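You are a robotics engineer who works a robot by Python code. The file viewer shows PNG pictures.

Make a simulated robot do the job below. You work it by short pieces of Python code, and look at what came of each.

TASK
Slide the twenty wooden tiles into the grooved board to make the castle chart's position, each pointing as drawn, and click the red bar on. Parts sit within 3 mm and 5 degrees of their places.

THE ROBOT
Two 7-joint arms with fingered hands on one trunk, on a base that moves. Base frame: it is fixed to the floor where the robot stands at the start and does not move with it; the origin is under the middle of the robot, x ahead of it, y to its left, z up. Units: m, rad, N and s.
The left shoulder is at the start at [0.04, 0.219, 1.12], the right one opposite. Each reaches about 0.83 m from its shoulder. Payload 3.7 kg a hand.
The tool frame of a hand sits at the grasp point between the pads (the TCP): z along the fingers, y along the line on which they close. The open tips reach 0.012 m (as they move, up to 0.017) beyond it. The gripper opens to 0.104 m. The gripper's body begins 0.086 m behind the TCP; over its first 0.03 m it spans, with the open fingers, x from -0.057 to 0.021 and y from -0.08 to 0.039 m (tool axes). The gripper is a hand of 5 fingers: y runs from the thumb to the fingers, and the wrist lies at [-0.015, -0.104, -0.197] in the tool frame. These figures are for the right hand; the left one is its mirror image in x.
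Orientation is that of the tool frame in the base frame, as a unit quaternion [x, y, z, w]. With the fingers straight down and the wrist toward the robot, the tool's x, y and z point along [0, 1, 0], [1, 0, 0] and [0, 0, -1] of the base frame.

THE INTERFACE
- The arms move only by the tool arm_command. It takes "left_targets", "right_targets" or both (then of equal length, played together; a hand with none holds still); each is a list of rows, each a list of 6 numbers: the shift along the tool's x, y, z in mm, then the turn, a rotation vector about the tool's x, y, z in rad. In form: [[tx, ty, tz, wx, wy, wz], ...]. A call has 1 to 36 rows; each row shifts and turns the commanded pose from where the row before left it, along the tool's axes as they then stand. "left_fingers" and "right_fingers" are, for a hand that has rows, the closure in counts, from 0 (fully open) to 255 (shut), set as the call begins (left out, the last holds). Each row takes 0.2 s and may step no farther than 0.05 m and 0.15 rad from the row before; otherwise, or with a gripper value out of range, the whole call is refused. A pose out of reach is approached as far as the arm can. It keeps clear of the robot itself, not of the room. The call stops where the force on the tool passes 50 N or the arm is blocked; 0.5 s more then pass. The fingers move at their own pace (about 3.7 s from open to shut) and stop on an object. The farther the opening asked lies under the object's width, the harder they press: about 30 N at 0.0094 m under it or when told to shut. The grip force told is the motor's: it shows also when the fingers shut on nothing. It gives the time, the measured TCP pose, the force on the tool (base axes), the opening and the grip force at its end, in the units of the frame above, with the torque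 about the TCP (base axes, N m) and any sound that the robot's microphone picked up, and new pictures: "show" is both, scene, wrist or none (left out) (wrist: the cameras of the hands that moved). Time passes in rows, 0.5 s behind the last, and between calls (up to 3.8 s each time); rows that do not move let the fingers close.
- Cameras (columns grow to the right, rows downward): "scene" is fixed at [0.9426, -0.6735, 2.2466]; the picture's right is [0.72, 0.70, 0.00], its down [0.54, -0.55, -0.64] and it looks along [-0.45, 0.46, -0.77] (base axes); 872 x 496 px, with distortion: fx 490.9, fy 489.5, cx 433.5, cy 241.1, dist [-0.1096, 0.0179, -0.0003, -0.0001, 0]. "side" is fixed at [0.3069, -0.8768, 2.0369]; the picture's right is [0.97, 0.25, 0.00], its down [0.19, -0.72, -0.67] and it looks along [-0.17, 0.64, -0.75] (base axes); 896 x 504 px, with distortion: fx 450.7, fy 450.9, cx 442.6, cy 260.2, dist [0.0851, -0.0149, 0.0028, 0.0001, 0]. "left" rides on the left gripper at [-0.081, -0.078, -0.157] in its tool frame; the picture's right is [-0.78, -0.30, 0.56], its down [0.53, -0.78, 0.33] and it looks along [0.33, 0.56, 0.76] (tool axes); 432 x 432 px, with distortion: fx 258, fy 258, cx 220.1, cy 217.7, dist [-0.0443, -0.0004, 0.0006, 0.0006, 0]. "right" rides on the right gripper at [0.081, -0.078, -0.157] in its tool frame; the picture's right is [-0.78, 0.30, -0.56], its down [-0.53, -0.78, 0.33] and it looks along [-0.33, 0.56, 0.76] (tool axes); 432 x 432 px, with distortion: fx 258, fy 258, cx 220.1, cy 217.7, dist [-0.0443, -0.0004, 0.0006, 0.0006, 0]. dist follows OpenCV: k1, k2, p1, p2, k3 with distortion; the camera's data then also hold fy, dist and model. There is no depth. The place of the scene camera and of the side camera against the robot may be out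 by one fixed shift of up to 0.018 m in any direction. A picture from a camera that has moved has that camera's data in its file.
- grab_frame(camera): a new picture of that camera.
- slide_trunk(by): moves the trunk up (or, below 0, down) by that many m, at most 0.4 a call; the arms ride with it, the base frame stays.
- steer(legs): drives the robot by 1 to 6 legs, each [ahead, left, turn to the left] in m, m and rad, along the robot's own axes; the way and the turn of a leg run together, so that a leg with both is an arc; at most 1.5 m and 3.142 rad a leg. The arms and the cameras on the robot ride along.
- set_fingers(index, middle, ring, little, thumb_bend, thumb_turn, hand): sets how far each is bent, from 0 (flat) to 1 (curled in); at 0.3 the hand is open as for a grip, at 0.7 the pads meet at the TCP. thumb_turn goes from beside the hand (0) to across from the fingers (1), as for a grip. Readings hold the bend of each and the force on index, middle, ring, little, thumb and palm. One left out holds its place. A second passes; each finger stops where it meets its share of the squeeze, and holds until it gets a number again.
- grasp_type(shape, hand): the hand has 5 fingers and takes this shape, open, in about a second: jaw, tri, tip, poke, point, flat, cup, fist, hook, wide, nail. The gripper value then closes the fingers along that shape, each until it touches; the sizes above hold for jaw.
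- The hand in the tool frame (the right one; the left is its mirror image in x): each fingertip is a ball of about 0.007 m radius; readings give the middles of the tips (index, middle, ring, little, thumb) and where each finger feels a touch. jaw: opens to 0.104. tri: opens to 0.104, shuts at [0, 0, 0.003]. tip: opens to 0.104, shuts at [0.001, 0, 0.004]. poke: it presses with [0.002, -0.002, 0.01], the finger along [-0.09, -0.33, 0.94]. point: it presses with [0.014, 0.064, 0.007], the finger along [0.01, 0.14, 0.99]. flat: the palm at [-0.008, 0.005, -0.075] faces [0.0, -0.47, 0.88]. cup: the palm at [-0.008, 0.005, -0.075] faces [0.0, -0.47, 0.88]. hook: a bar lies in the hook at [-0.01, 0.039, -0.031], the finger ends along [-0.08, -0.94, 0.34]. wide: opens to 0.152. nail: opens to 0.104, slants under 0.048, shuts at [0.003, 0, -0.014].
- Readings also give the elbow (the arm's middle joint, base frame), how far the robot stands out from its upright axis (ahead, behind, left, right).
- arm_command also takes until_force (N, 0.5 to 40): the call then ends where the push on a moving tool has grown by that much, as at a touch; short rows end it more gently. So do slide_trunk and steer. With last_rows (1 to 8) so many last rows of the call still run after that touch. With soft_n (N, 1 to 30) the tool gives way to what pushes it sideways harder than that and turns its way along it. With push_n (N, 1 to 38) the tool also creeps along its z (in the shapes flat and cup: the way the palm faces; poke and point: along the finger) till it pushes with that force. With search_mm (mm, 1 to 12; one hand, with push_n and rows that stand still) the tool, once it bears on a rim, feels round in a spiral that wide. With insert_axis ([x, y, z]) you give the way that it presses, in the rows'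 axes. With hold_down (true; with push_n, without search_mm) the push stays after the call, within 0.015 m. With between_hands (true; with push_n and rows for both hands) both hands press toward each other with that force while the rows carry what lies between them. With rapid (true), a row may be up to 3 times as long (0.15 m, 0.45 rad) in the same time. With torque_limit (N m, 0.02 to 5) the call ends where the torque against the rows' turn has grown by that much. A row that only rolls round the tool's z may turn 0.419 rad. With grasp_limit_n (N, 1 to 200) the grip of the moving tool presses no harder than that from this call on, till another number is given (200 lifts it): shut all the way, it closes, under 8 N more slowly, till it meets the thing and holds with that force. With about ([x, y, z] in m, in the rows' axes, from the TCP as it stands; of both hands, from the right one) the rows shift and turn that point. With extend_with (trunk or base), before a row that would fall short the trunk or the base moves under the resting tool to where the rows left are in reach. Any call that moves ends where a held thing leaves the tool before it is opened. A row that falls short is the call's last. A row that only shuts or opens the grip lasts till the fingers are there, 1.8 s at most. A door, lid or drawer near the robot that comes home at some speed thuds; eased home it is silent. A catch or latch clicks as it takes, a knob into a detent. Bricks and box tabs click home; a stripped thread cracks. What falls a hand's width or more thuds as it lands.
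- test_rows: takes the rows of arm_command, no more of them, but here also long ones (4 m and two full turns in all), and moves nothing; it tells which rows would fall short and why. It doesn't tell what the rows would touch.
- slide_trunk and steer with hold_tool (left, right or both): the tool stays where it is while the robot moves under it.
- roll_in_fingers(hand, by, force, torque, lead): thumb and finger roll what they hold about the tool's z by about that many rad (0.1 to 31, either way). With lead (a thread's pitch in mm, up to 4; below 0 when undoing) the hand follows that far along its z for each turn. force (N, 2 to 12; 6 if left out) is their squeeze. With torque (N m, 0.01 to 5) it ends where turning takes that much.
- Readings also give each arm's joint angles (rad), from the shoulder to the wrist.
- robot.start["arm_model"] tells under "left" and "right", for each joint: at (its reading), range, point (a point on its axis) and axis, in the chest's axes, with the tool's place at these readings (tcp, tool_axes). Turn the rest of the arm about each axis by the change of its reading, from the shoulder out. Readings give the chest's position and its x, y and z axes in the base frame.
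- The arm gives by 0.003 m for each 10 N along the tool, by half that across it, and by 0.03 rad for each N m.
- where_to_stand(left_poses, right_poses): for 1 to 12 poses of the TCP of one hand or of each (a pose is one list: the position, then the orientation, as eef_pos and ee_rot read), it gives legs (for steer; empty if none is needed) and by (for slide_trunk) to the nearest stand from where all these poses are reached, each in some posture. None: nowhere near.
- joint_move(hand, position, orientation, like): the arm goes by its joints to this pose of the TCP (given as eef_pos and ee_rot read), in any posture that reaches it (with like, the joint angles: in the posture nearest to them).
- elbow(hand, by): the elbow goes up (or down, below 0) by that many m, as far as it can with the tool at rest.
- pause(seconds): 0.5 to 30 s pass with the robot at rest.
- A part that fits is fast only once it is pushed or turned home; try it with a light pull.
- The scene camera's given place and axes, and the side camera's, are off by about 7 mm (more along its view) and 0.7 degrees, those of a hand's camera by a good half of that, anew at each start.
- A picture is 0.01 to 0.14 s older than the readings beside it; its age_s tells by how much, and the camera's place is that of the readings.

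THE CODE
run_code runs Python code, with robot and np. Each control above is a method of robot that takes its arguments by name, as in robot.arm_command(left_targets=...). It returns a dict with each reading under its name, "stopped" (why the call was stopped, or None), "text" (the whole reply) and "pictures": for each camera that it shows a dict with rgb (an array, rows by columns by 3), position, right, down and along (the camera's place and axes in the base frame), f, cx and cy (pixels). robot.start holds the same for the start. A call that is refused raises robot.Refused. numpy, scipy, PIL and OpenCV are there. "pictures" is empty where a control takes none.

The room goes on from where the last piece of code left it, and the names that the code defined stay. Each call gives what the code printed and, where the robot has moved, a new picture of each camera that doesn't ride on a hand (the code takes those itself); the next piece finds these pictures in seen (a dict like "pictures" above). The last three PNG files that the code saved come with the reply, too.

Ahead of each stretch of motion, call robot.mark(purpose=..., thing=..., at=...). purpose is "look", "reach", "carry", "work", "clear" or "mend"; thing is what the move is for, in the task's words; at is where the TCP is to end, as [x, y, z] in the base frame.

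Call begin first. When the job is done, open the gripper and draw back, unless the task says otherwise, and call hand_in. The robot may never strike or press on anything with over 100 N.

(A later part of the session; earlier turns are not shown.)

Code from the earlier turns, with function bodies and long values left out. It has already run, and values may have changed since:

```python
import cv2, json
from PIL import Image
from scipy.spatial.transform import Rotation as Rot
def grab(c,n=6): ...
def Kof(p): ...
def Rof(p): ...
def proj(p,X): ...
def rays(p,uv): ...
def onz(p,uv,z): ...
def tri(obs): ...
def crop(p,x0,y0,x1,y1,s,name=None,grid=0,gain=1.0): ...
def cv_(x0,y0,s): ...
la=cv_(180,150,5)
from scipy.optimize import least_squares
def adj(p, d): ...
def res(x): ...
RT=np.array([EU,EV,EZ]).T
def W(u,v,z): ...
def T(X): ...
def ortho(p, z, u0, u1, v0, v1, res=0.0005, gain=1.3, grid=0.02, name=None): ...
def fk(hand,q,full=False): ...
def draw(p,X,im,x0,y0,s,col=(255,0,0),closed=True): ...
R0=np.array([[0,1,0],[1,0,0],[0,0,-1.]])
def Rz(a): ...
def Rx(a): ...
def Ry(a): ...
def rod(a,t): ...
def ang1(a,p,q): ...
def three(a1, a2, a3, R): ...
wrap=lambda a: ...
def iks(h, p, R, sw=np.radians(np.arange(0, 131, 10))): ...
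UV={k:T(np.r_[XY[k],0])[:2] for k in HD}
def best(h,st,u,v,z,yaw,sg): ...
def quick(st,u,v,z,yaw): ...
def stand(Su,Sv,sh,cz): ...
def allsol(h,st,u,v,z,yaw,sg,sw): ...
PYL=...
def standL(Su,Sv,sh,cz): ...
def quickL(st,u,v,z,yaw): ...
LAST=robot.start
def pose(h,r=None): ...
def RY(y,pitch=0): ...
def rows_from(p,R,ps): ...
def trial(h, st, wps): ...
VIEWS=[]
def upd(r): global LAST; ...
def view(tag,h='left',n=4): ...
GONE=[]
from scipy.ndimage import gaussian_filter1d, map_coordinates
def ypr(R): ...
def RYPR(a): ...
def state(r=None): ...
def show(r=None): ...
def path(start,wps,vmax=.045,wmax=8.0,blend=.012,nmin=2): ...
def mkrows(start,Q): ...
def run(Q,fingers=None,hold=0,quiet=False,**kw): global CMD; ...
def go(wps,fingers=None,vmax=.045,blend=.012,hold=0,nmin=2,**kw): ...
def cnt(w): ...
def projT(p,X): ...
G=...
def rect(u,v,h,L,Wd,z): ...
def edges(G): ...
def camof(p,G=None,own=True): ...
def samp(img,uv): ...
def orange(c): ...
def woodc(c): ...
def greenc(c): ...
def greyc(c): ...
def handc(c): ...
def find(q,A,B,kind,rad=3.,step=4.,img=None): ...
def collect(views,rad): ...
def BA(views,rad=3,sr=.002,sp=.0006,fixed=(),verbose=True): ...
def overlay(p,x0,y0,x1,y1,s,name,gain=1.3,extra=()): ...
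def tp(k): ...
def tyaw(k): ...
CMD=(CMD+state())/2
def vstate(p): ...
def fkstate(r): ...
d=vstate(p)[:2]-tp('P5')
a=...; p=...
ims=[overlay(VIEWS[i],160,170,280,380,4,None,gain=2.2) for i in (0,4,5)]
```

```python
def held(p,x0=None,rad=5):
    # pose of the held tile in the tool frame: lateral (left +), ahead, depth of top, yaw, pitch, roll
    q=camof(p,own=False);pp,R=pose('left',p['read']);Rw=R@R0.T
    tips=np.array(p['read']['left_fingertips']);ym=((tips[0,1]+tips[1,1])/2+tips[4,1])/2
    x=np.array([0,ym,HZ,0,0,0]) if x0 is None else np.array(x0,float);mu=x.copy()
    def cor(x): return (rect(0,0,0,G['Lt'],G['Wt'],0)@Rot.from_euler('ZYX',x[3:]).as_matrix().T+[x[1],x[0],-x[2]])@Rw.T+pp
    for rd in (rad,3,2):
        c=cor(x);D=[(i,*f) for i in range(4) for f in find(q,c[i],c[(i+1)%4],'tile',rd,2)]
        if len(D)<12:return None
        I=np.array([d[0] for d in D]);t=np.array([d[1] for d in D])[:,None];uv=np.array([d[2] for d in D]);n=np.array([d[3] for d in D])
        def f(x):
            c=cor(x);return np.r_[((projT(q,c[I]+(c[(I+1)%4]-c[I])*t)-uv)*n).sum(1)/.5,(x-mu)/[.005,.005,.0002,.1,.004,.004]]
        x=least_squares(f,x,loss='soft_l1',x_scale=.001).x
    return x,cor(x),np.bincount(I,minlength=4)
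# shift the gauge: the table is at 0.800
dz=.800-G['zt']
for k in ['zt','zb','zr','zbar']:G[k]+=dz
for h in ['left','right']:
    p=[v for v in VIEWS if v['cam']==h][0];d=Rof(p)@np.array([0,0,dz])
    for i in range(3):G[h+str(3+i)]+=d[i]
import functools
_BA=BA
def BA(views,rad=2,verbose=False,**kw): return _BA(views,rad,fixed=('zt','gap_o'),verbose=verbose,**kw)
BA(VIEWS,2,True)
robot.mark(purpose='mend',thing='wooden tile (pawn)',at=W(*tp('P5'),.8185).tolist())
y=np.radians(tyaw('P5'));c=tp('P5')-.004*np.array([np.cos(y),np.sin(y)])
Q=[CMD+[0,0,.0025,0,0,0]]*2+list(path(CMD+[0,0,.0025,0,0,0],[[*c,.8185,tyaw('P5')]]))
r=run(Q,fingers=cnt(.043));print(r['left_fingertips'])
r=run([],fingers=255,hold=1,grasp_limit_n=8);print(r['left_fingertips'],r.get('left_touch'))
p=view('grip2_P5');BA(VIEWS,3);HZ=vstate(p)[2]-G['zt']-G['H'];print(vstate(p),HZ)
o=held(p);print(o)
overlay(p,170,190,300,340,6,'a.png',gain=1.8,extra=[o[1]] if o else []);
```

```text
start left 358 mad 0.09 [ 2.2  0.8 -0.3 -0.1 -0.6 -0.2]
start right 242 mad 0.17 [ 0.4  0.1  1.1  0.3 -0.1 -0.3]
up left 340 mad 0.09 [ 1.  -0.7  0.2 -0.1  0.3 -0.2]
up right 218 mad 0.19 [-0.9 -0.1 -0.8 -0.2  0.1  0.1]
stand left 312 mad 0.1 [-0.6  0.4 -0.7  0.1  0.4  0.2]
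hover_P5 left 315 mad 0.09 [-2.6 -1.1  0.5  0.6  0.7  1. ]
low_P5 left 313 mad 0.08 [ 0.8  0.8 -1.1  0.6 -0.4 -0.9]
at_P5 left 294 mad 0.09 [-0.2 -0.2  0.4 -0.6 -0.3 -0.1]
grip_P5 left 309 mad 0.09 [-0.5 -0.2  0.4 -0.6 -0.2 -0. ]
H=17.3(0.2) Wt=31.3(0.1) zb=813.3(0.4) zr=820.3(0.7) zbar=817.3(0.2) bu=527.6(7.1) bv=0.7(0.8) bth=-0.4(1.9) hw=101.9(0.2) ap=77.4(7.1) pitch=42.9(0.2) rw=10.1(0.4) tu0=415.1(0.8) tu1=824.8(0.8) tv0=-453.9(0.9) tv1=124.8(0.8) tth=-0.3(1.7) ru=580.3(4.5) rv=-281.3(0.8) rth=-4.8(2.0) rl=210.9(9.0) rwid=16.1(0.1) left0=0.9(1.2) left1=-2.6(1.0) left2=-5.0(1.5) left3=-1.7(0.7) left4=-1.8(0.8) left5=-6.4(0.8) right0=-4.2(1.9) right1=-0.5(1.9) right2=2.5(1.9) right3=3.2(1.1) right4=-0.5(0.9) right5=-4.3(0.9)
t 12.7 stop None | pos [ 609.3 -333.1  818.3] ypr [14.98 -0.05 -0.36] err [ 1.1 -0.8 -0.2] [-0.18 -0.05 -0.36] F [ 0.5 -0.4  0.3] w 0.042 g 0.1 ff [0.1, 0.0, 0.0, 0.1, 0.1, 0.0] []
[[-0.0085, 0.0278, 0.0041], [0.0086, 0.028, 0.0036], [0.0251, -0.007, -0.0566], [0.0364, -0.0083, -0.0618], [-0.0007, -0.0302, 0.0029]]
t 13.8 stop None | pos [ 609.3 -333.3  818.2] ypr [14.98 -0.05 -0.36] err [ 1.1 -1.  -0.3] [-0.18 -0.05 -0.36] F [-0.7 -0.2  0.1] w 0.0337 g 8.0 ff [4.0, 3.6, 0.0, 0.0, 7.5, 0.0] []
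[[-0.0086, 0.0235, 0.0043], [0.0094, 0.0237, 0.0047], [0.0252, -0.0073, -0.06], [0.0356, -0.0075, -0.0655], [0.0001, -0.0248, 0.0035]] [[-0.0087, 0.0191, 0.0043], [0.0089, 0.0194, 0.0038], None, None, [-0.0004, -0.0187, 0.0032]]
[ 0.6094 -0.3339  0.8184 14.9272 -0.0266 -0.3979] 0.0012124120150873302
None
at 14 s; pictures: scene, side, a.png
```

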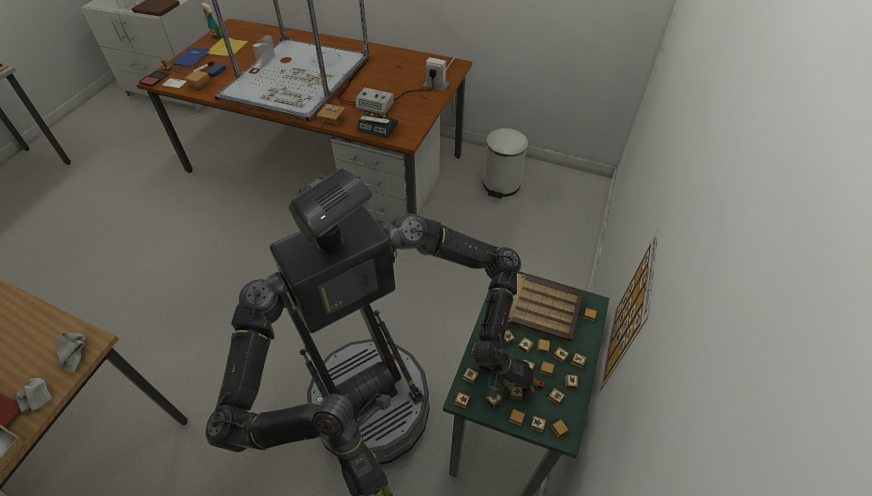

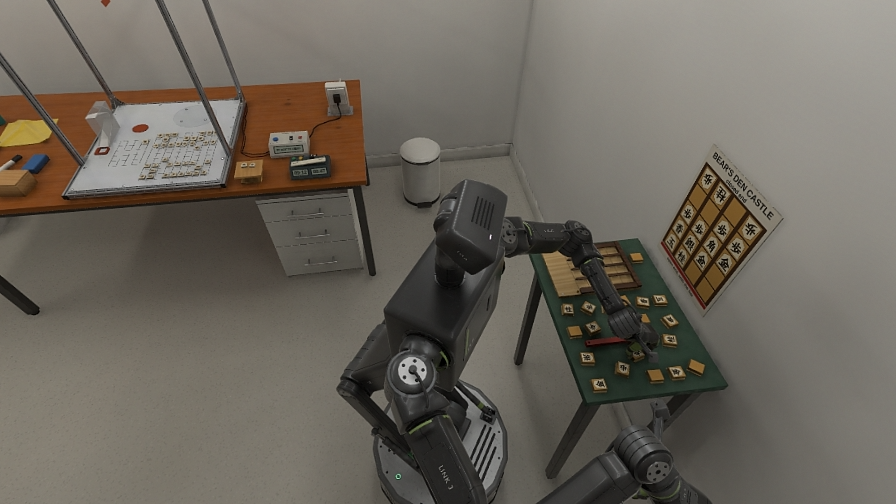

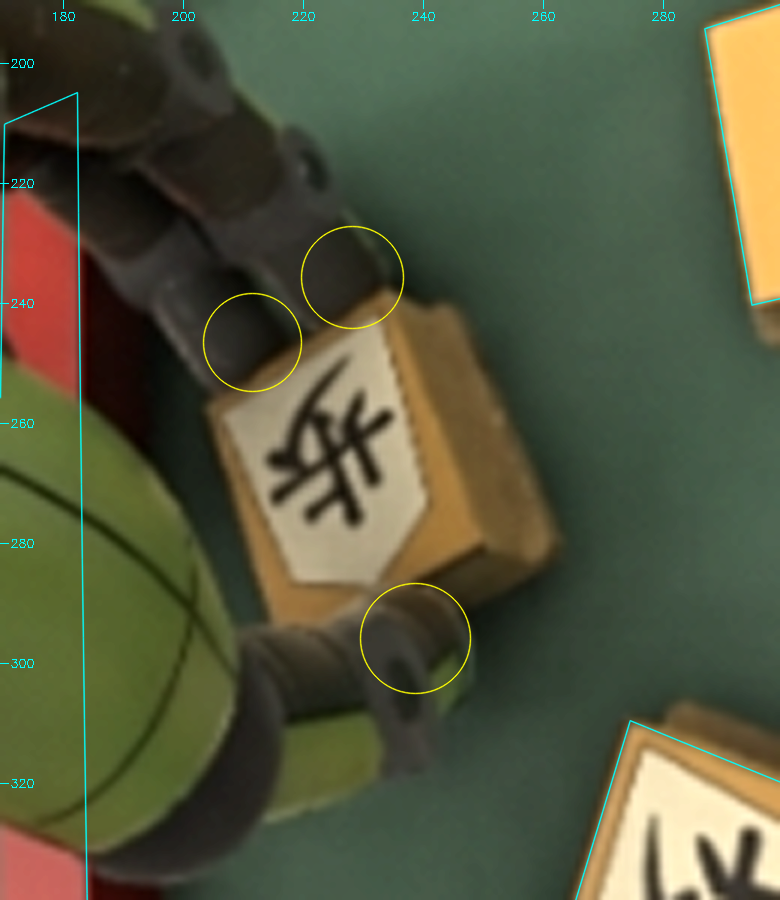

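```python
def held(p,x0=None,rad=3,hz=None):
    q=camof(p,own=False);pp,R=pose('left',p['read']);Rw=R@R0.T
    tips=np.array(p['read']['left_fingertips']);ym=((tips[0,1]+tips[1,1])/2+tips[4,1])/2
    x=np.array([0,ym,HZ if hz is None else hz,0,0,0]) if x0 is None else np.array(x0,float);mu=x.copy()
    img=p['rgb'].astype(np.float32).copy()
    def cor(x): return (rect(0,0,0,G['Lt'],G['Wt'],0)@Rot.from_euler('ZYX',x[3:]).as_matrix().T+[x[1],x[0],-x[2]])@Rw.T+pp
    # flatten the pale label, so that only the tile's outline has edges
    m=np.zeros(img.shape[:2],np.uint8);cv2.fillPoly(m,[np.round(projT(q,cor(x))).astype(np.int32)],1)
    o=(m>0)&(img[...,0]>1.9*img[...,2]);lv=np.percentile(img[...,0][o],70)
    img[...,0]=np.minimum(img[...,0],lv);img[...,0]=-img[...,0]*120/lv
    ok=lambda i,t:(i==0 and t<.8) or (i==1 and t>.74) or i>1
    for rd in (rad,2.5,1.5):
        c=cor(x);D=[(i,*f) for i in range(4) for f in find(q,c[i],c[(i+1)%4],'held',rd,2,img) if ok(i,f[0])]
        if len(D)<12:return None
        I=np.array([d[0] for d in D]);t=np.array([d[1] for d in D])[:,None];uv=np.array([d[2] for d in D]);n=np.array([d[3] for d in D])
        def f(x):
            c=cor(x);return np.r_[((projT(q,c[I]+(c[(I+1)%4]-c[I])*t)-uv)*n).sum(1)/.5,(x-mu)/[.005,.005,.0001,.1,.003,.003]]
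        s=least_squares(f,x,loss='soft_l1',x_scale=.001);x=s.x
    return x,cor(x),np.bincount(I,minlength=4),round(float(np.median(abs(s.fun[:-6]))*.5),2)
o=held(p);print(o)
ZG=.8185;ZB=G['zb']-G['zt']
def lane(i): return G['bv']+(1.5-i)*G['pitch']
q=camof(VIEWS[0])
ortho(q,G['zb'],.44,.75,-.12,.12,res=.00025,grid=.01,name='b.png')
print('mouth line',T(onz(q,[la(722,571),la(630,679),la(820,452)],G['zb'])),'tips',T(onz(q,[la(771,510),la(680,620),la(586,733)],G['zr'])))
u0=.485
robot.mark(purpose='carry',thing='wooden tile (pawn)',at=W(.55,lane(3),ZG+ZB).tolist())
r=go([[*CMD[:2],.852,CMD[3]],[u0,lane(3),.852,0],[u0,lane(3),.840,0]])
p=view('pre_P5');BA(VIEWS,4);BA(VIEWS,2,True);o=held(p);print(o,vstate(p))
overlay(p,100,130,330,400,4,'a.png',gain=1.5,extra=[o[1]] if o else []);
```

```text
(array([ 0.0022, -0.0011,  0.0012,  0.009 ,  0.0005,  0.0007]), array([[ 0.621 , -0.3116,  0.8169],
       [ 0.5861, -0.3212,  0.8169],
       [ 0.5945, -0.3514,  0.8171],
       [ 0.6294, -0.3417,  0.8171]]), array([16,  4, 20, 17]), 0.14)
mouth line [[ 0.5252 -0.0192  0.8132]
 [ 0.526   0.0236  0.8132]
 [ 0.525  -0.0649  0.8132]] tips [[ 0.5232 -0.042   0.8202]
 [ 0.5235 -0.0001  0.8202]
 [ 0.5237  0.0439  0.8202]]
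t 16.3 stop None | pos [485.9 -63.9 838.3] ypr [ 0.29  0.13 -0.22] err [ 0.9 -0.3 -1.7] [ 0.29  0.13 -0.22] F [-0.1  0.7  0. ] w 0.0322 g 8.3 ff [4.0, 3.5, 0.0, 0.0, 7.5, 0.0] []
start left 355 mad 0.09 [ 2.2  0.4 -0.1 -0.4 -0.5 -0. ]
start right 239 mad 0.17 [ 0.4  0.1  1.2  0.3 -0.1 -0.3]
up left 339 mad 0.1 [ 0.9 -1.1  0.3 -0.3  0.3 -0.1]
up right 213 mad 0.19 [-0.9 -0.1 -0.9 -0.2  0.1  0.1]
stand left 315 mad 0.1 [-0.8 -0.  -0.7  0.2  0.4  0.2]
hover_P5 left 316 mad 0.08 [-2.5 -1.5  0.4  0.5  0.7  1.2]
low_P5 left 312 mad 0.08 [ 1.   0.4 -1.2  0.5 -0.3 -0.6]
at_P5 left 296 mad 0.08 [-0.1 -0.5  0.3 -0.6 -0.2  0.1]
grip_P5 left 309 mad 0.09 [-0.4 -0.4  0.3 -0.7 -0.1  0.2]
grip2_P5 left 307 mad 0.09 [ 0.6  0.8  0.3  0.2 -0.1 -0.3]
pre_P5 left 334 mad 0.1 [-0.8  1.8 -0.   0.5 -0.2 -0.8]
H=17.1(0.2) Wt=31.3(0.0) zb=813.2(0.3) zr=820.6(0.4) zbar=817.1(0.2) bu=527.6(7.1) bv=1.1(0.8) bth=-1.8(1.6) hw=101.9(0.2) ap=77.4(7.1) pitch=42.9(0.1) rw=9.9(0.2) tu0=414.9(0.8) tu1=824.7(0.8) tv0=-453.8(0.9) tv1=125.2(0.8) tth=-0.9(1.5) ru=577.2(4.5) rv=-281.1(0.8) rth=-5.4(1.8) rl=205.0(8.9) rwid=16.0(0.1) left0=1.3(1.1) left1=-2.2(0.9) left2=-4.5(1.3) left3=-1.6(0.7) left4=-1.5(0.7) left5=-6.6(0.7) right0=-4.5(1.8) right1=-0.2(1.8) right2=2.8(1.8) right3=2.9(1.1) right4=-0.3(0.9) right5=-4.7(0.8)
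(array([-0.0016, -0.0026,  0.0012,  0.0534, -0.0005,  0.0015]), array([[ 0.5004, -0.0488,  0.837 ],
       [ 0.4642, -0.0509,  0.8371],
       [ 0.4661, -0.0821,  0.8372],
       [ 0.5023, -0.08  ,  0.8371]]), array([ 8,  2, 12, 14]), 0.45) [ 0.4852 -0.0649  0.8385  0.2781  0.2188 -0.2881]
at 16 s; pictures: scene, side, b.png, a.png
```

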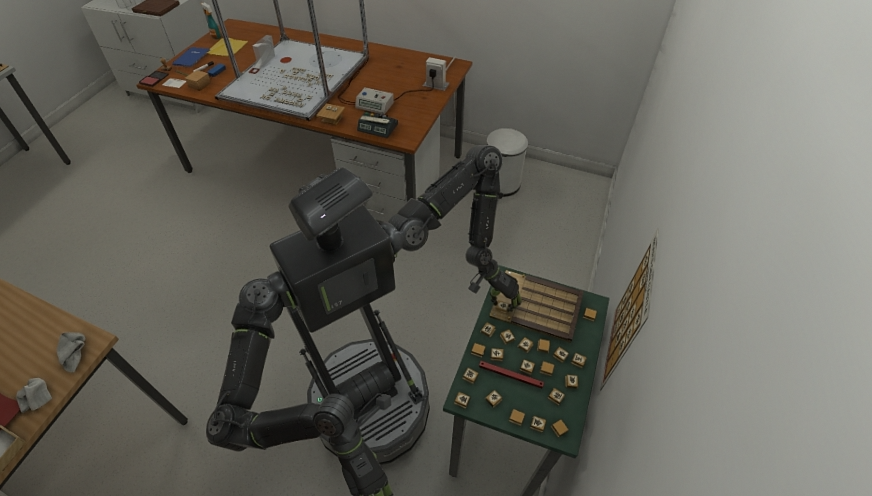

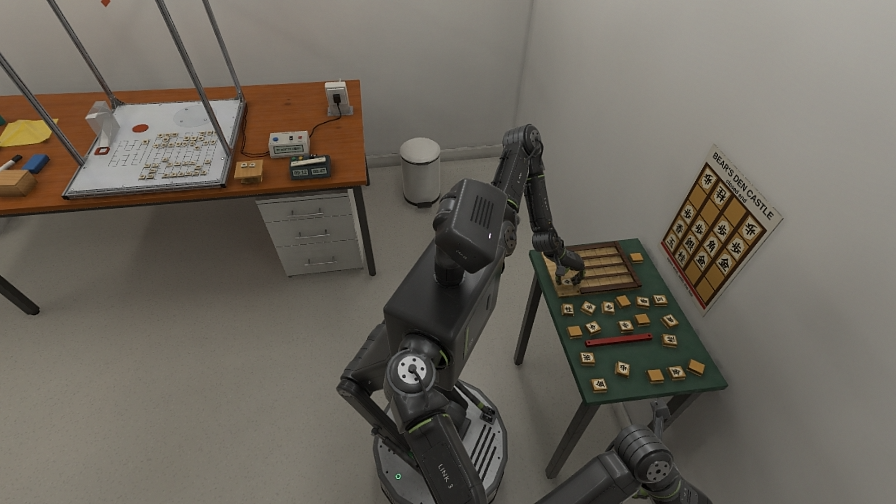

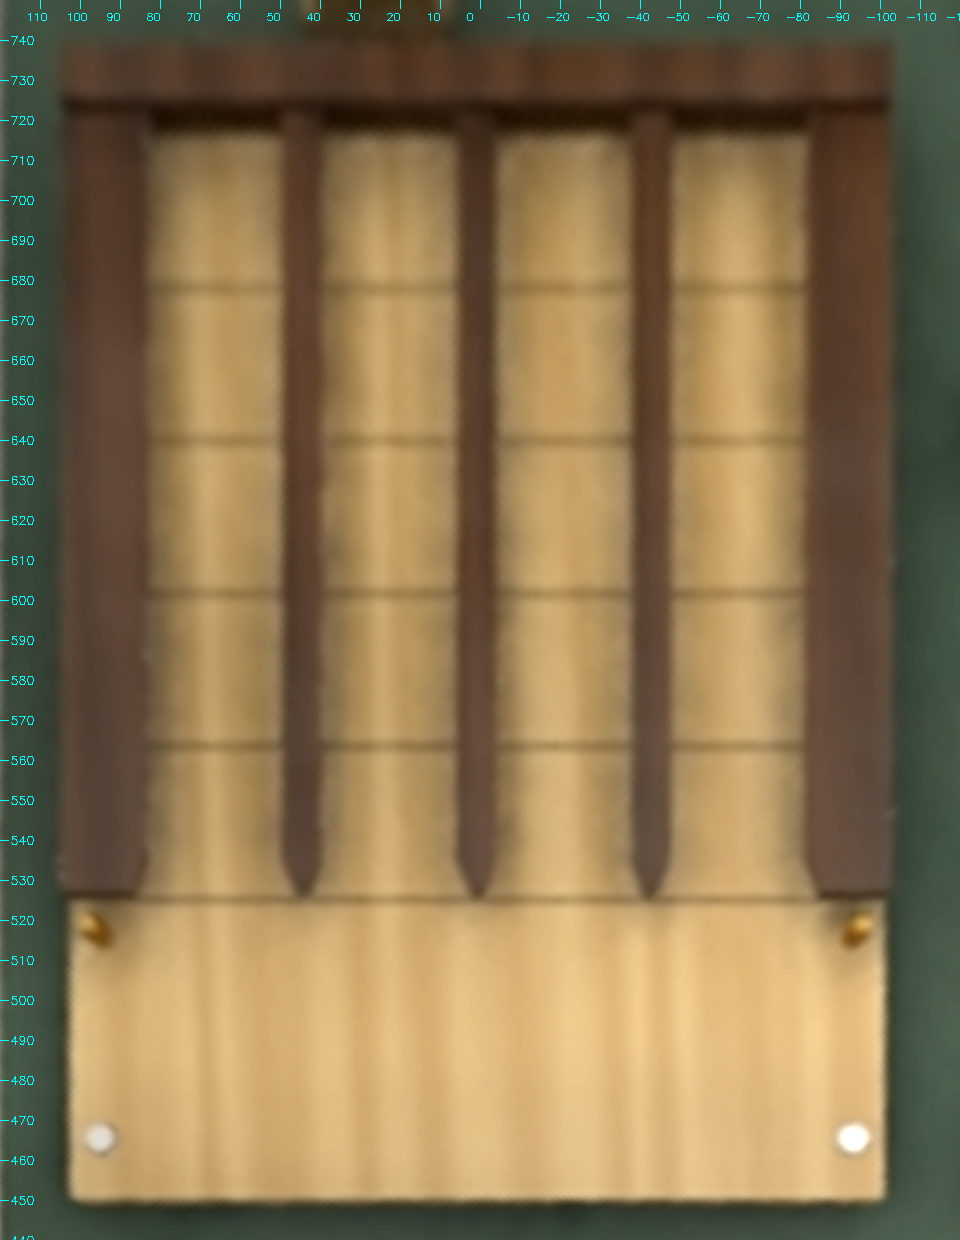

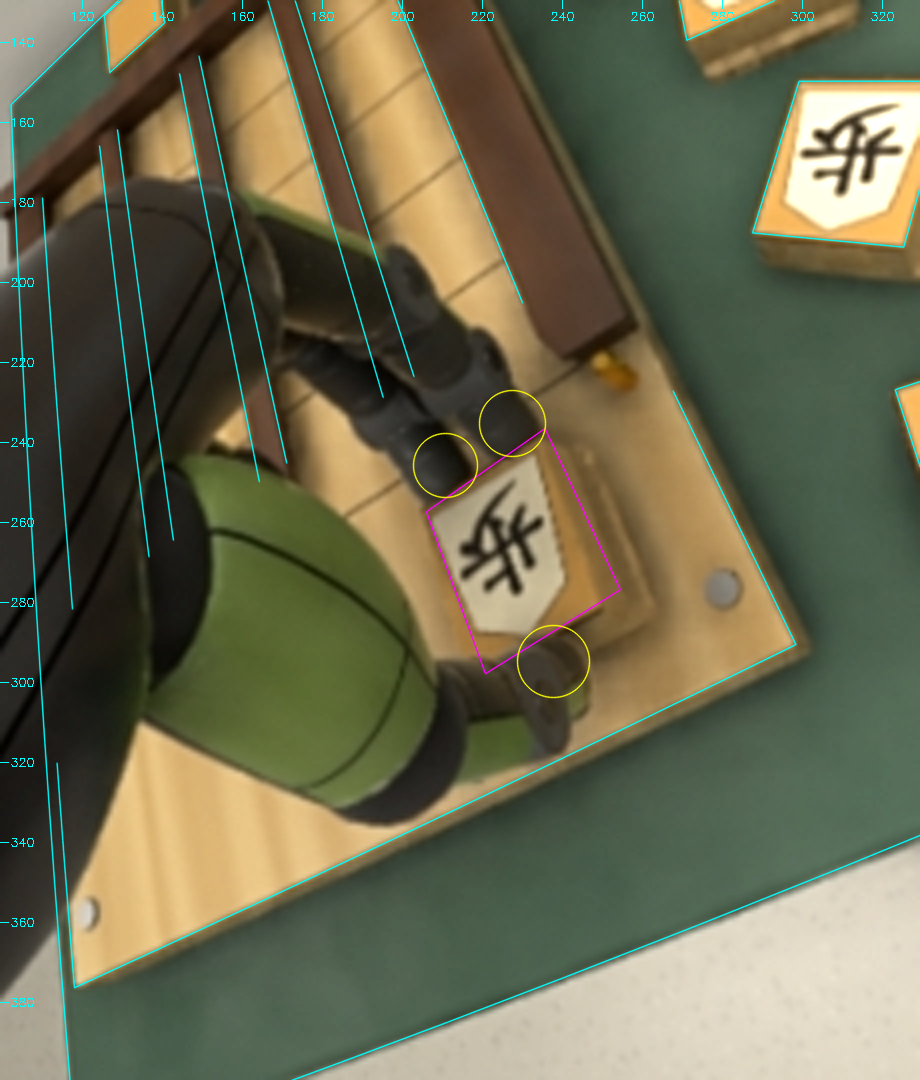

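```python
UM=.5252;TL=.038
def hcor(p,x):
    s_=vstate(p);Rw=RYPR(s_[3:])@R0.T
    return (rect(0,0,0,G['Lt'],G['Wt'],0)@Rot.from_euler('ZYX',x[3:]).as_matrix().T+[x[1],x[0],-x[2]])@Rw.T+s_[:3]
def hpose(p,x):
    c=hcor(p,x);d=c[0]-c[1];return np.r_[c.mean(0),np.degrees(np.arctan2(d[1],d[0]))]
HX=held(VIEWS[-2])[0];t=hpose(VIEWS[-1],HX);print(t,lane(3))
a=overlay(VIEWS[-1],170,190,300,340,5,None,gain=1.6,extra=[hcor(VIEWS[-1],HX)])
tgt=CMD+[.004,lane(3)-t[1],G['zb']+G['H']-.0005-t[2],np.degrees(G['bth'])-t[3],0,0]
r=go([tgt],hold=0)
p=view('down_P5');BA(VIEWS,3);print(vstate(p),hpose(p,HX),lane(3),G['zb']+G['H'])
b=overlay(p,170,190,300,340,5,None,gain=1.6,extra=[hcor(p,HX)]);Image.fromarray(np.hstack([a,b])).save('a.png')
```

```text
[ 0.484  -0.0626  0.8373  0.739 ] -0.06328021629280332
t 17.1 stop None | pos [489.6 -65.1 832.4] ypr [-0.64 -0.03 -0.25] err [ 0.6 -0.9 -0.1] [ 0.21 -0.03 -0.25] F [-0.1 -0.3 -0.5] w 0.0322 g 8.0 ff [3.9, 3.5, 0.1, 0.1, 7.6, 0.0] []
[ 0.4889 -0.0653  0.8324 -0.5787 -0.0262 -0.336 ] [ 0.4877 -0.063   0.8312 -0.1179] -0.06311590914659304 0.8301384340436171
at 17 s; pictures: scene, side, a.png
```

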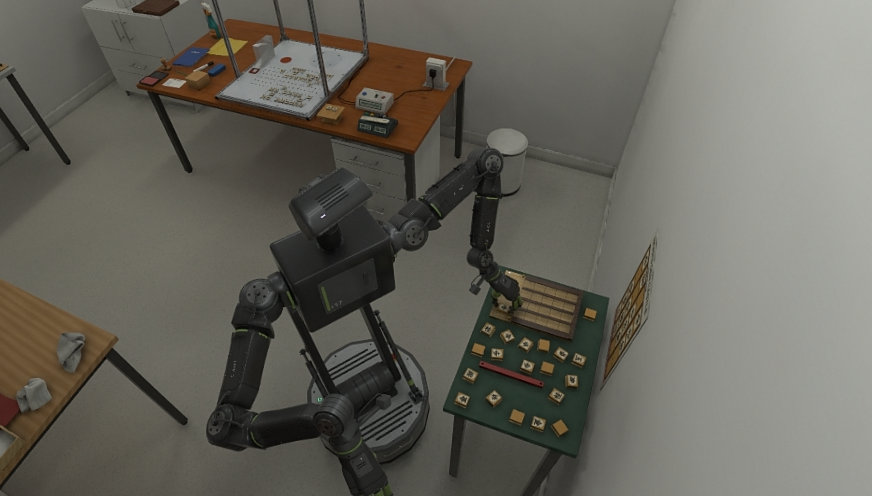

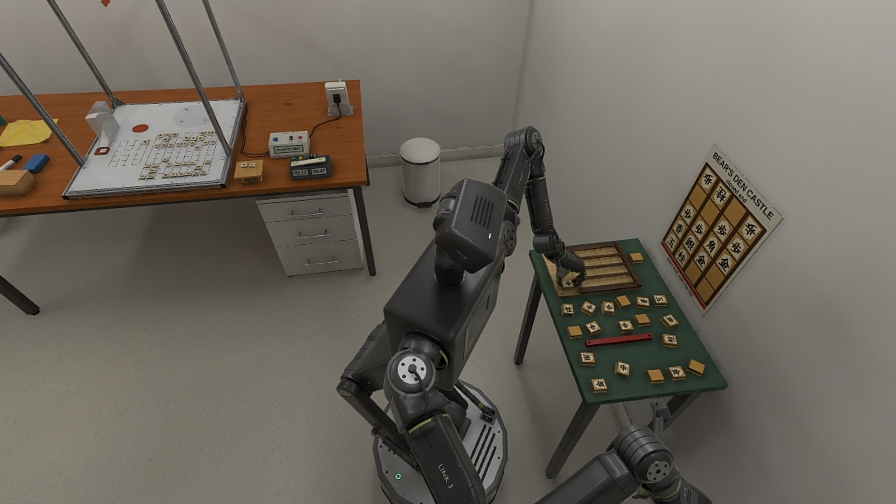

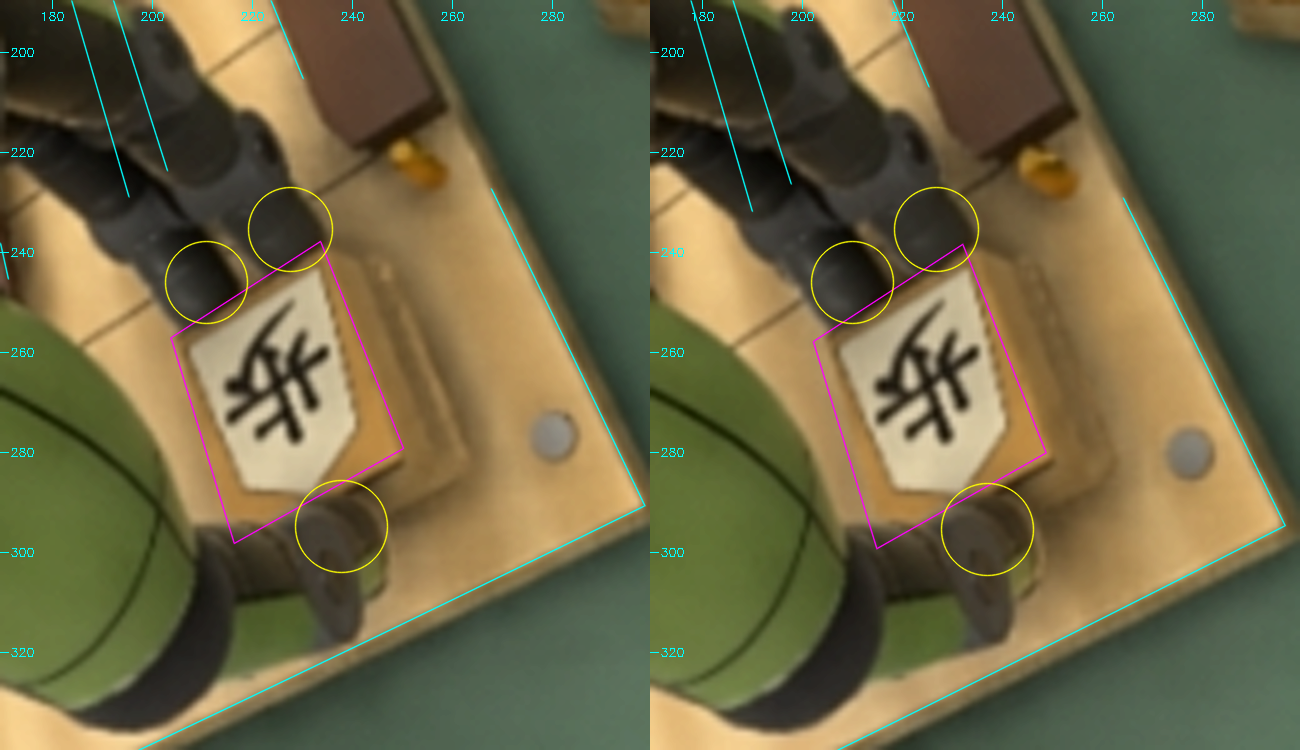

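```python
print(LAST['left_fingertips'])
robot.mark(purpose='work',thing='wooden tile (pawn)',at=W(.55,lane(3),ZG+ZB).tolist())
r=go([CMD+[.008,0,-.0012,0,0,0],CMD+[.062,0,-.0012,0,0,0]],vmax=.008,blend=.002,push_n=2.5,until_force=8)
print(r['text'])
p=view('in_P5');BA(VIEWS,3);print(vstate(p),hpose(p,HX),lane(3),G['zb']+G['H'])
overlay(p,170,190,300,340,5,'a.png',gain=1.6,extra=[hcor(p,HX)]);
```

```text
[[-0.0087, 0.0232, 0.0043], [0.0094, 0.0237, 0.0047], [0.0253, -0.0038, -0.0663], [0.0373, -0.0056, -0.0695], [0.0001, -0.0248, 0.0035]]
t 20.1 stop None | pos [552.4 -65.4 829.2] ypr [-0.64 -0.03 -0.25] err [ 1.4 -1.1 -2.1] [ 0.21 -0.03 -0.25] F [-1.4  0.9  1.7] w 0.0319 g 7.7 ff [3.6, 3.6, 0.0, 0.1, 8.1, 0.1] []
time_s: 20.1
left_eef_pos: [0.5341, 0.1554, 0.8292]
left_ee_rot: [0.557, 0.831, -0.001, 0.002]
left_contact_force: [-1.6, 0.3, 1.7]
left_wrist_torque: [0.02, 0.01, -0.01]
left_width: 0.0319
left_grasp_force: 7.7
left_shape: tri
left_bend: [0.58, 0.58, 1.0, 1.0, 0.57, 1.0]
left_finger forces: [3.6, 3.6, 0.0, 0.1, 8.1, 0.1]
left_fingertips: [[-0.0081, 0.022, 0.0038], [0.0082, 0.0238, 0.0042], [0.0253, -0.0038, -0.0663], [0.0373, -0.0056, -0.0695], [0.0009, -0.0261, 0.0026]]
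left_touch: [[-0.0082, 0.0174, 0.0037], [0.0077, 0.018, 0.0038], -, -, [0.0009, -0.0203, 0.0027]]
left_joint angles: [0.508, 1.852, -1.34, 2.189, 0.283, -0.707, 1.861]
left_elbow: [0.2646, 0.245, 1.2429]
right_eef_pos: [0.6481, -0.564, 1.0847]
right_ee_rot: [0.78, 0.625, 0.0, 0.0]
right_contact_force: [-0.2, 0.5, 0.4]
right_wrist_torque: [-0.03, -0.03, -0.01]
right_width: 0.1038
right_grasp_force: 0.1
right_shape: jaw
right_bend: [0.3, 0.3, 0.3, 0.3, 0.3, 0.97]
right_finger forces: [0.0, 0.0, 0.0, 0.1, 0.0, 0.0]
right_fingertips: [[0.0065, 0.0579, 0.003], [-0.0113, 0.0591, 0.0051], [-0.0277, 0.0592, -0.0002], [-0.0434, 0.0569, -0.0197], [-0.0004, -0.0589, 0.0016]]
right_joint angles: [1.389, 0.667, -0.965, 1.73, -2.18, 1.674, -2.309]
right_elbow: [0.3415, -0.724, 1.1432]
left joints allow a turn about the tool's z of: [6.283, -1.92]
trunk travel left (down, up): [-0.415, 0.056]
robot x, y, heading: [0.1454, -0.2705, -0.219]
stands out: [0.634, 0.333, 0.593, 0.479]
chest position: [0.1448, -0.2669, 1.1783]
chest axes: [[0.9763, -0.2166, -0.0009], [0.2166, 0.9763, -0.0011], [0.0011, 0.0009, 1.0]]
[ 0.5526 -0.0654  0.8286 -0.6716 -0.051  -0.3407] [ 0.5514 -0.0631  0.8274 -0.2108] -0.06306318885383272 0.829923669269715
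at 20 s; pictures: scene, side, a.png
```

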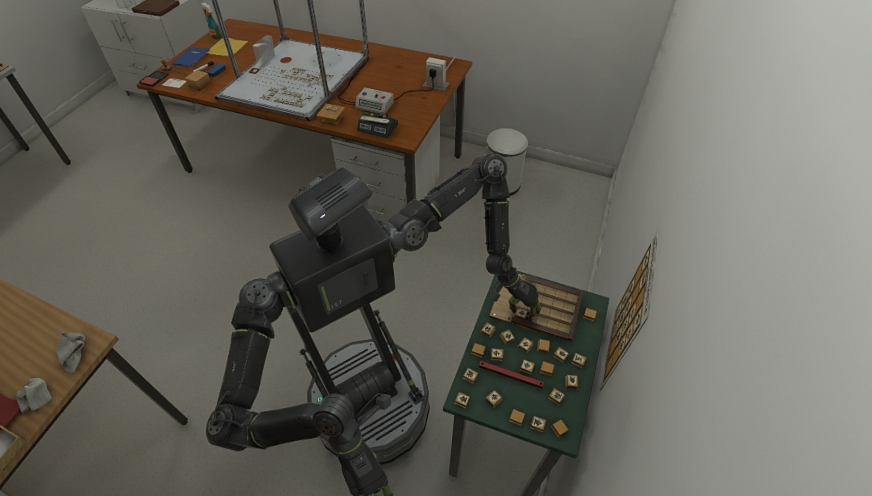

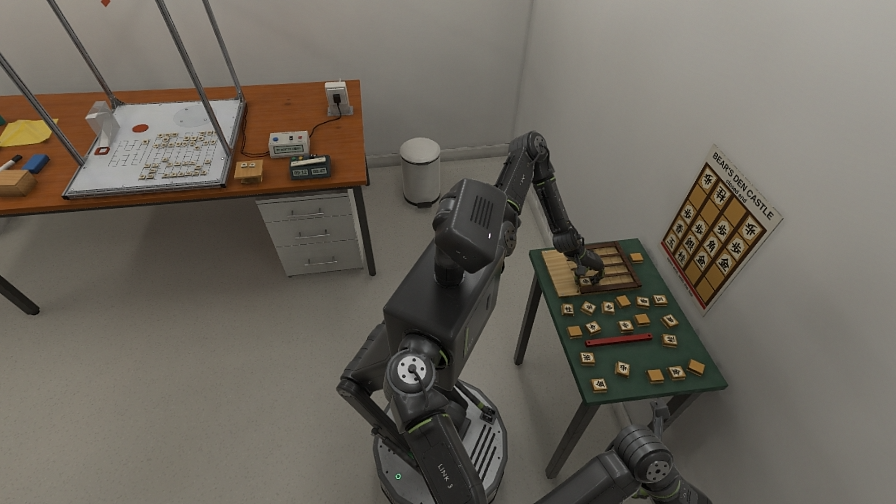

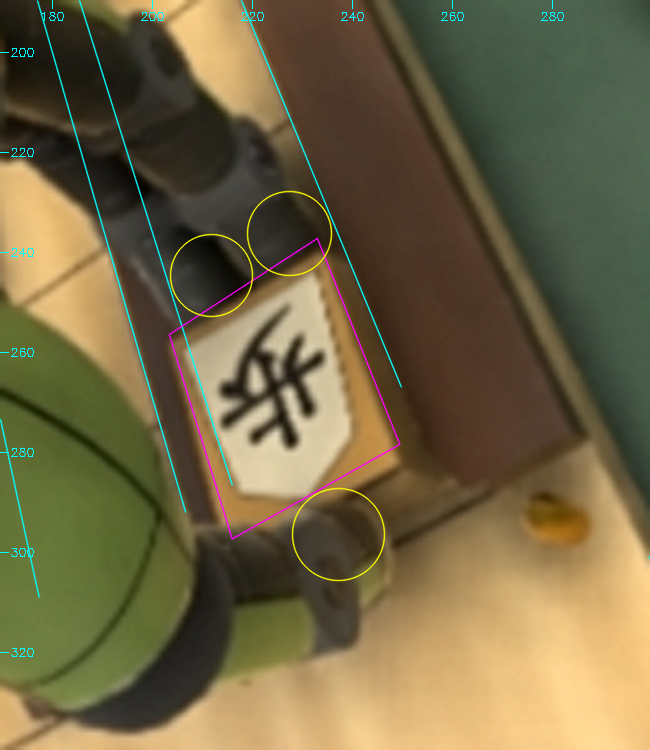

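```python
PLAN={3:['P5','P4','G1','B4','B5'],2:['B3','P3','A','G2','B2'],1:['N2','B1','P2','S','N1'],0:['P1','B6','P6','L','K']}
def drect(pt,u,v,h,L,Wd):
    d=Rz(-h)[:2,:2]@(pt-[u,v]);return np.linalg.norm(np.maximum(abs(d)-[L/2,Wd/2],0))
def clear(k,gone,w=.046,off=(0,0)):
    y=np.radians(tyaw(k));a=w/2+.0075;out=[]
    for b in [(a,.0087),(a,-.0087),(-a,0)]:
        pt=tp(k)+Rz(y)[:2,:2]@(np.array(b)+off)
        ds=[(drect(pt,G[j+'u'],G[j+'v'],G[j+'h'],.038,.033)-.007,j) for j in UV if j!=k and j not in gone]
        ds+=[(drect(pt,G['ru'],G['rv'],G['rth'],.206,.017)-.007,'bar'),(drect(pt,.59,G['bv'],0,.282,.205)-.007,'board')]
        d,j=min(ds);out.append((round(float(d)*1000,1),j))
    return out
g=[]
for l in PLAN:
    for k in PLAN[l]:
        print(l,k,np.round(tp(k),4),round(tyaw(k),1),clear(k,g));g.append(k)
```

```text
3 P5 [ 0.612  -0.3308] 15.1 [(17.8, 'bar'), (34.5, 'bar'), (20.9, 'P6')]
3 P4 [ 0.6182 -0.2368] -3.2 [(3.3, 'B3'), (8.2, 'B3'), (30.4, 'bar')]
3 G1 [ 0.4622 -0.4115] -183.7 [(70.8, 'S'), (53.4, 'S'), (38.1, 'P6')]
3 B4 [ 0.631 -0.405] -2.9 [(6.9, 'G2'), (7.4, 'G2'), (35.4, 'P6')]
3 B5 [ 0.7579 -0.3943] -40.1 [(66.2, 'G2'), (55.3, 'G2'), (16.9, 'G2')]
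2 B3 [ 0.6784 -0.2204] 0.1 [(26.0, 'A'), (24.6, 'A'), (45.3, 'bar')]
2 P3 [ 0.5158 -0.229 ] 14.3 [(27.3, 'P1'), (35.3, 'bar'), (5.0, 'B2')]
2 A [ 0.7604 -0.2376] -76.6 [(30.0, 'N2'), (16.6, 'N2'), (28.5, 'K')]
2 G2 [ 0.6947 -0.4031] -1.4 [(67.1, 'N2'), (84.3, 'N2'), (91.4, 'P6')]
2 B2 [ 0.4553 -0.2345] -0.2 [(39.0, 'bar'), (21.6, 'bar'), (55.0, 'bar')]
1 N2 [ 0.7262 -0.3012] -16.5 [(71.6, 'bar'), (71.1, 'bar'), (10.0, 'bar')]
1 B1 [ 0.649 -0.147] -83.4 [(19.3, 'L'), (29.3, 'P2'), (8.5, 'board')]
1 P2 [ 0.5932 -0.1637] 73.3 [(23.8, 'board'), (28.8, 'board'), (39.2, 'P1')]
1 S [ 0.4608 -0.3272] -8.3 [(27.1, 'bar'), (44.3, 'bar'), (48.2, 'bar')]
1 N1 [ 0.4625 -0.153 ] 77.0 [(13.2, 'board'), (17.1, 'board'), (49.8, 'P1')]
0 P1 [ 0.53   -0.1554] -43.5 [(62.0, 'board'), (74.6, 'board'), (26.3, 'board')]
0 B6 [0.7703 0.0264] -1.8 [(63.0, 'board'), (62.5, 'board'), (1.8, 'board')]
0 P6 [ 0.5494 -0.3742] -118.6 [(108.9, 'bar'), (100.7, 'bar'), (51.1, 'bar')]
0 L [ 0.7092 -0.1577] -19.1 [(-0.1, 'K'), (5.1, 'K'), (39.6, 'board')]
0 K [ 0.7673 -0.1573] -7.4 [(78.0, 'board'), (87.9, 'board'), (45.6, 'board')]
at 20 s; pictures: none, as the robot has not moved
```

```python
PLAN={3:['P5','P4','G2','B4','B5'],2:['B3','P3','A','G1','B2'],1:['N2','B1','P2','S','N1'],0:['P1','B6','P6','L','K']}
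NAME=dict(P='pawn',G='gold',B='blank',A='bishop',N='knight',S='silver',L='lance',K='king')
nm=lambda k:'wooden tile (%s)'%NAME[k[0]]
ZG=.818;ZC=.853;LAT=.0014
def locate(p):
    # only this picture's pose, against the known scene
    for rad in (5,3,2): D=_BA([p],rad,fixed=tuple(G),verbose=False) if False else _loc(p,rad)
    return vstate(p)
def _loc(p,rad):
    d=collect([p],rad)[0];p['n']=len(d)
    if len(d)<20: p['d']=np.zeros(6);return
    E=edges(G);A=np.array([e[0] for e in E.values()]);B=np.array([e[1] for e in E.values()]);e=d[:,0].astype(int);X=A[e]+(B[e]-A[e])*d[:,1:2];q=camof(p,own=False)
    sg=np.array([.002]*3+[.0006]*3);x=p.get('d',np.zeros(6)).copy()
    f=lambda x:((projT(adj(q,x),X)-d[:,2:4])*d[:,4:6]).sum(1)
    r=f(x);J=np.stack([(f(x+1e-5*np.eye(6)[i])-r)/1e-5 for i in range(6)],1)
    for it in range(10):
        w=1/(1+(r/max(.35,rad*.6**it))**2)/.16
        x=x-np.linalg.solve(J.T@(J*w[:,None])+np.diag(1/sg**2),J.T@(w*r)+x/sg**2);r=f(x)
    p['d']=x;p['mad']=float(np.median(abs(r)))
def sync(s_,gain=.5):
    global CMD
    d=s_-CMD;d[3:]=(d[3:]+180)%360-180;CMD=CMD+gain*d
def check(Q):
    t=robot.test_rows(left_targets=mkrows(CMD,Q))['text']
    if not t.startswith('every row'): raise RuntimeError(t)
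def ok(r):
    if r['stopped']: raise RuntimeError(r['text'])
def grip_xy(k,off=(0,0)):
    return tp(k)+Rz(np.radians(tyaw(k)))[:2,:2]@np.array([.0008+off[0],-LAT+off[1]])
def reach(k,w=.046,off=(0,0),z=None,release=True,back=0.):
    c=grip_xy(k,off);y=tyaw(k);z=z or ZG
    up=CMD.copy();up[2]=ZC;up[0]-=back
    Q=list(path(CMD,[up,[*c,ZC-.004,y],[*c,z+.016 if z<.83 else z,y]],blend=.007))
    if z<.83: Q=Q[:-1]+[np.array([*c,z+d,y,0,0]) for d in (.014,.006,.0015,0)]
    if release: Q=[CMD.copy()]+Q
    check(Q)
    robot.mark(purpose='reach',thing=nm(k),at=W(*c,ZG).tolist())
    ok(run(Q,fingers=cnt(w)))
    p=view('at_'+k,n=3);s_=locate(p)
    d=Rz(-np.radians(y))[:2,:2]@(s_[:2]-c);print(' off ahead,left',np.round(d*1000,1),'z',round(s_[2],4),p['n'],round(p['mad'],2),'q',LAST['left_joint angles'])
    return p
def grip(k,off=(0,0)):
    global HX,HZ,CMD
    p=VIEWS[-1];s_=vstate(p);c=grip_xy(k,off);d=np.r_[c,ZG,tyaw(k),0,0]-s_;d[3:]=(d[3:]+180)%360-180
    if np.linalg.norm(d[:2])>.004 or max(LAST['left_finger forces'])>1.5: raise RuntimeError('off %s'%d)
    d[4:]=0
    Q=[CMD+d] if np.linalg.norm(d[:3])>.0009 else []
    ok(run(Q,fingers=255,hold=2 if Q else 1,grasp_limit_n=8))
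    GONE.append(k);p=view('grip_'+k,n=3);s_=locate(p);sync(s_);HZ=s_[2]-G['zt']-G['H'];o=held(p);HX=o[0]
    print(' held',np.round(HX[:3]*1000,1),np.round(np.degrees(HX[3]),2),o[2:],LAST.get('left_touch'))
    if not(.028<LAST['left_width']<.039): raise RuntimeError('grip')
    return overlay(p,170,190,300,340,4,None,gain=1.6,extra=[hcor(p,HX)])
def path(start,wps,vmax=.045,wmax=8.0,blend=.012,nmin=2,acc=.013):
    P=np.array([start]+[np.r_[w,np.zeros(6-len(w))] for w in wps],float)
    def ln(D): return np.maximum(np.linalg.norm(D[:,:3],axis=1),np.linalg.norm(D[:,3:],axis=1)*vmax/wmax)
    s_=np.r_[0,np.cumsum(ln(np.diff(P,axis=0))+1e-9)];N=1200;g=np.linspace(0,s_[-1],N)
    Q=np.stack([np.interp(g,s_,P[:,i]) for i in range(6)],1)
    if len(P)>2 and blend:
        sg=min(blend/s_[-1]*N,N/5);E=np.vstack([2*Q[0]-Q[:0:-1],Q,2*Q[-1]-Q[-2::-1]]);Q=gaussian_filter1d(E,sg,axis=0)[N-1:2*N-1]
    ds=ln(np.diff(Q,axis=0))+1e-12;tg=np.diff(Q[:,:3],axis=0)/ds[:,None]
    kap=np.r_[0,np.linalg.norm(np.diff(tg,axis=0),axis=1)/ds[1:],0]
    v=np.minimum(vmax,np.sqrt(1.5*acc/(kap+1e-9)));v[0]=v[-1]=0
    for i in range(N-1):v[i+1]=min(v[i+1],np.sqrt(v[i]**2+2*acc*ds[i]))
    for i in range(N-2,-1,-1):v[i]=min(v[i],np.sqrt(v[i+1]**2+2*.75*acc*ds[i]))
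    t=np.r_[0,np.cumsum(2*ds/(v[1:]+v[:-1]))];n=max(nmin,int(np.ceil(t[-1])))
    return np.stack([np.interp(np.arange(1,n+1)/n*t[-1],t,Q[:,i]) for i in range(6)],1)
def after_push(p):
    global CMD
    s_=vstate(p);sync(s_);CMD[2]=s_[2]-.0004
after_push(VIEWS[-1])
p=reach('P4');a=overlay(p,170,190,300,340,4,None,gain=1.6)
Image.fromarray(a).save('a.png')
b=grip('P4');Image.fromarray(np.hstack([a,b])).save('a.png')
```

```text
t 24.1 stop None | pos [ 619.6 -238.9  819.4] ypr [-3.27 -0.12  0.23] err [ 0.6 -0.7  1.4] [-0.05 -0.12  0.23] F [-0.1  0.2  0. ] w 0.0463 g 0.2 ff [0.0, 0.1, 0.0, 0.0, 0.0, 0.0] []
 off ahead,left [-1.  -1.8] z 0.8195 274 0.11 q [0.604, 1.244, -0.997, 1.967, 0.51, -1.201, 1.44]
t 25.1 stop None | pos [ 620.6 -237.4  815.7] ypr [-3.27 -0.12  0.23] err [ 0.5 -0.9 -0.8] [-0.07 -0.12  0.23] F [-0.2 -0.5  0.1] w 0.0331 g 8.0 ff [3.0, 2.9, 0.0, 0.1, 5.4, 0.0] []
 held [ 1.7 -2.5 -0.6] -0.3 (array([16,  4, 21, 17]), 0.12) [[-0.009, 0.0174, 0.0037], [0.0093, 0.0179, 0.0038], None, None, [0.0003, -0.0199, 0.0034]]
at 25 s; pictures: scene, side, a.png
```

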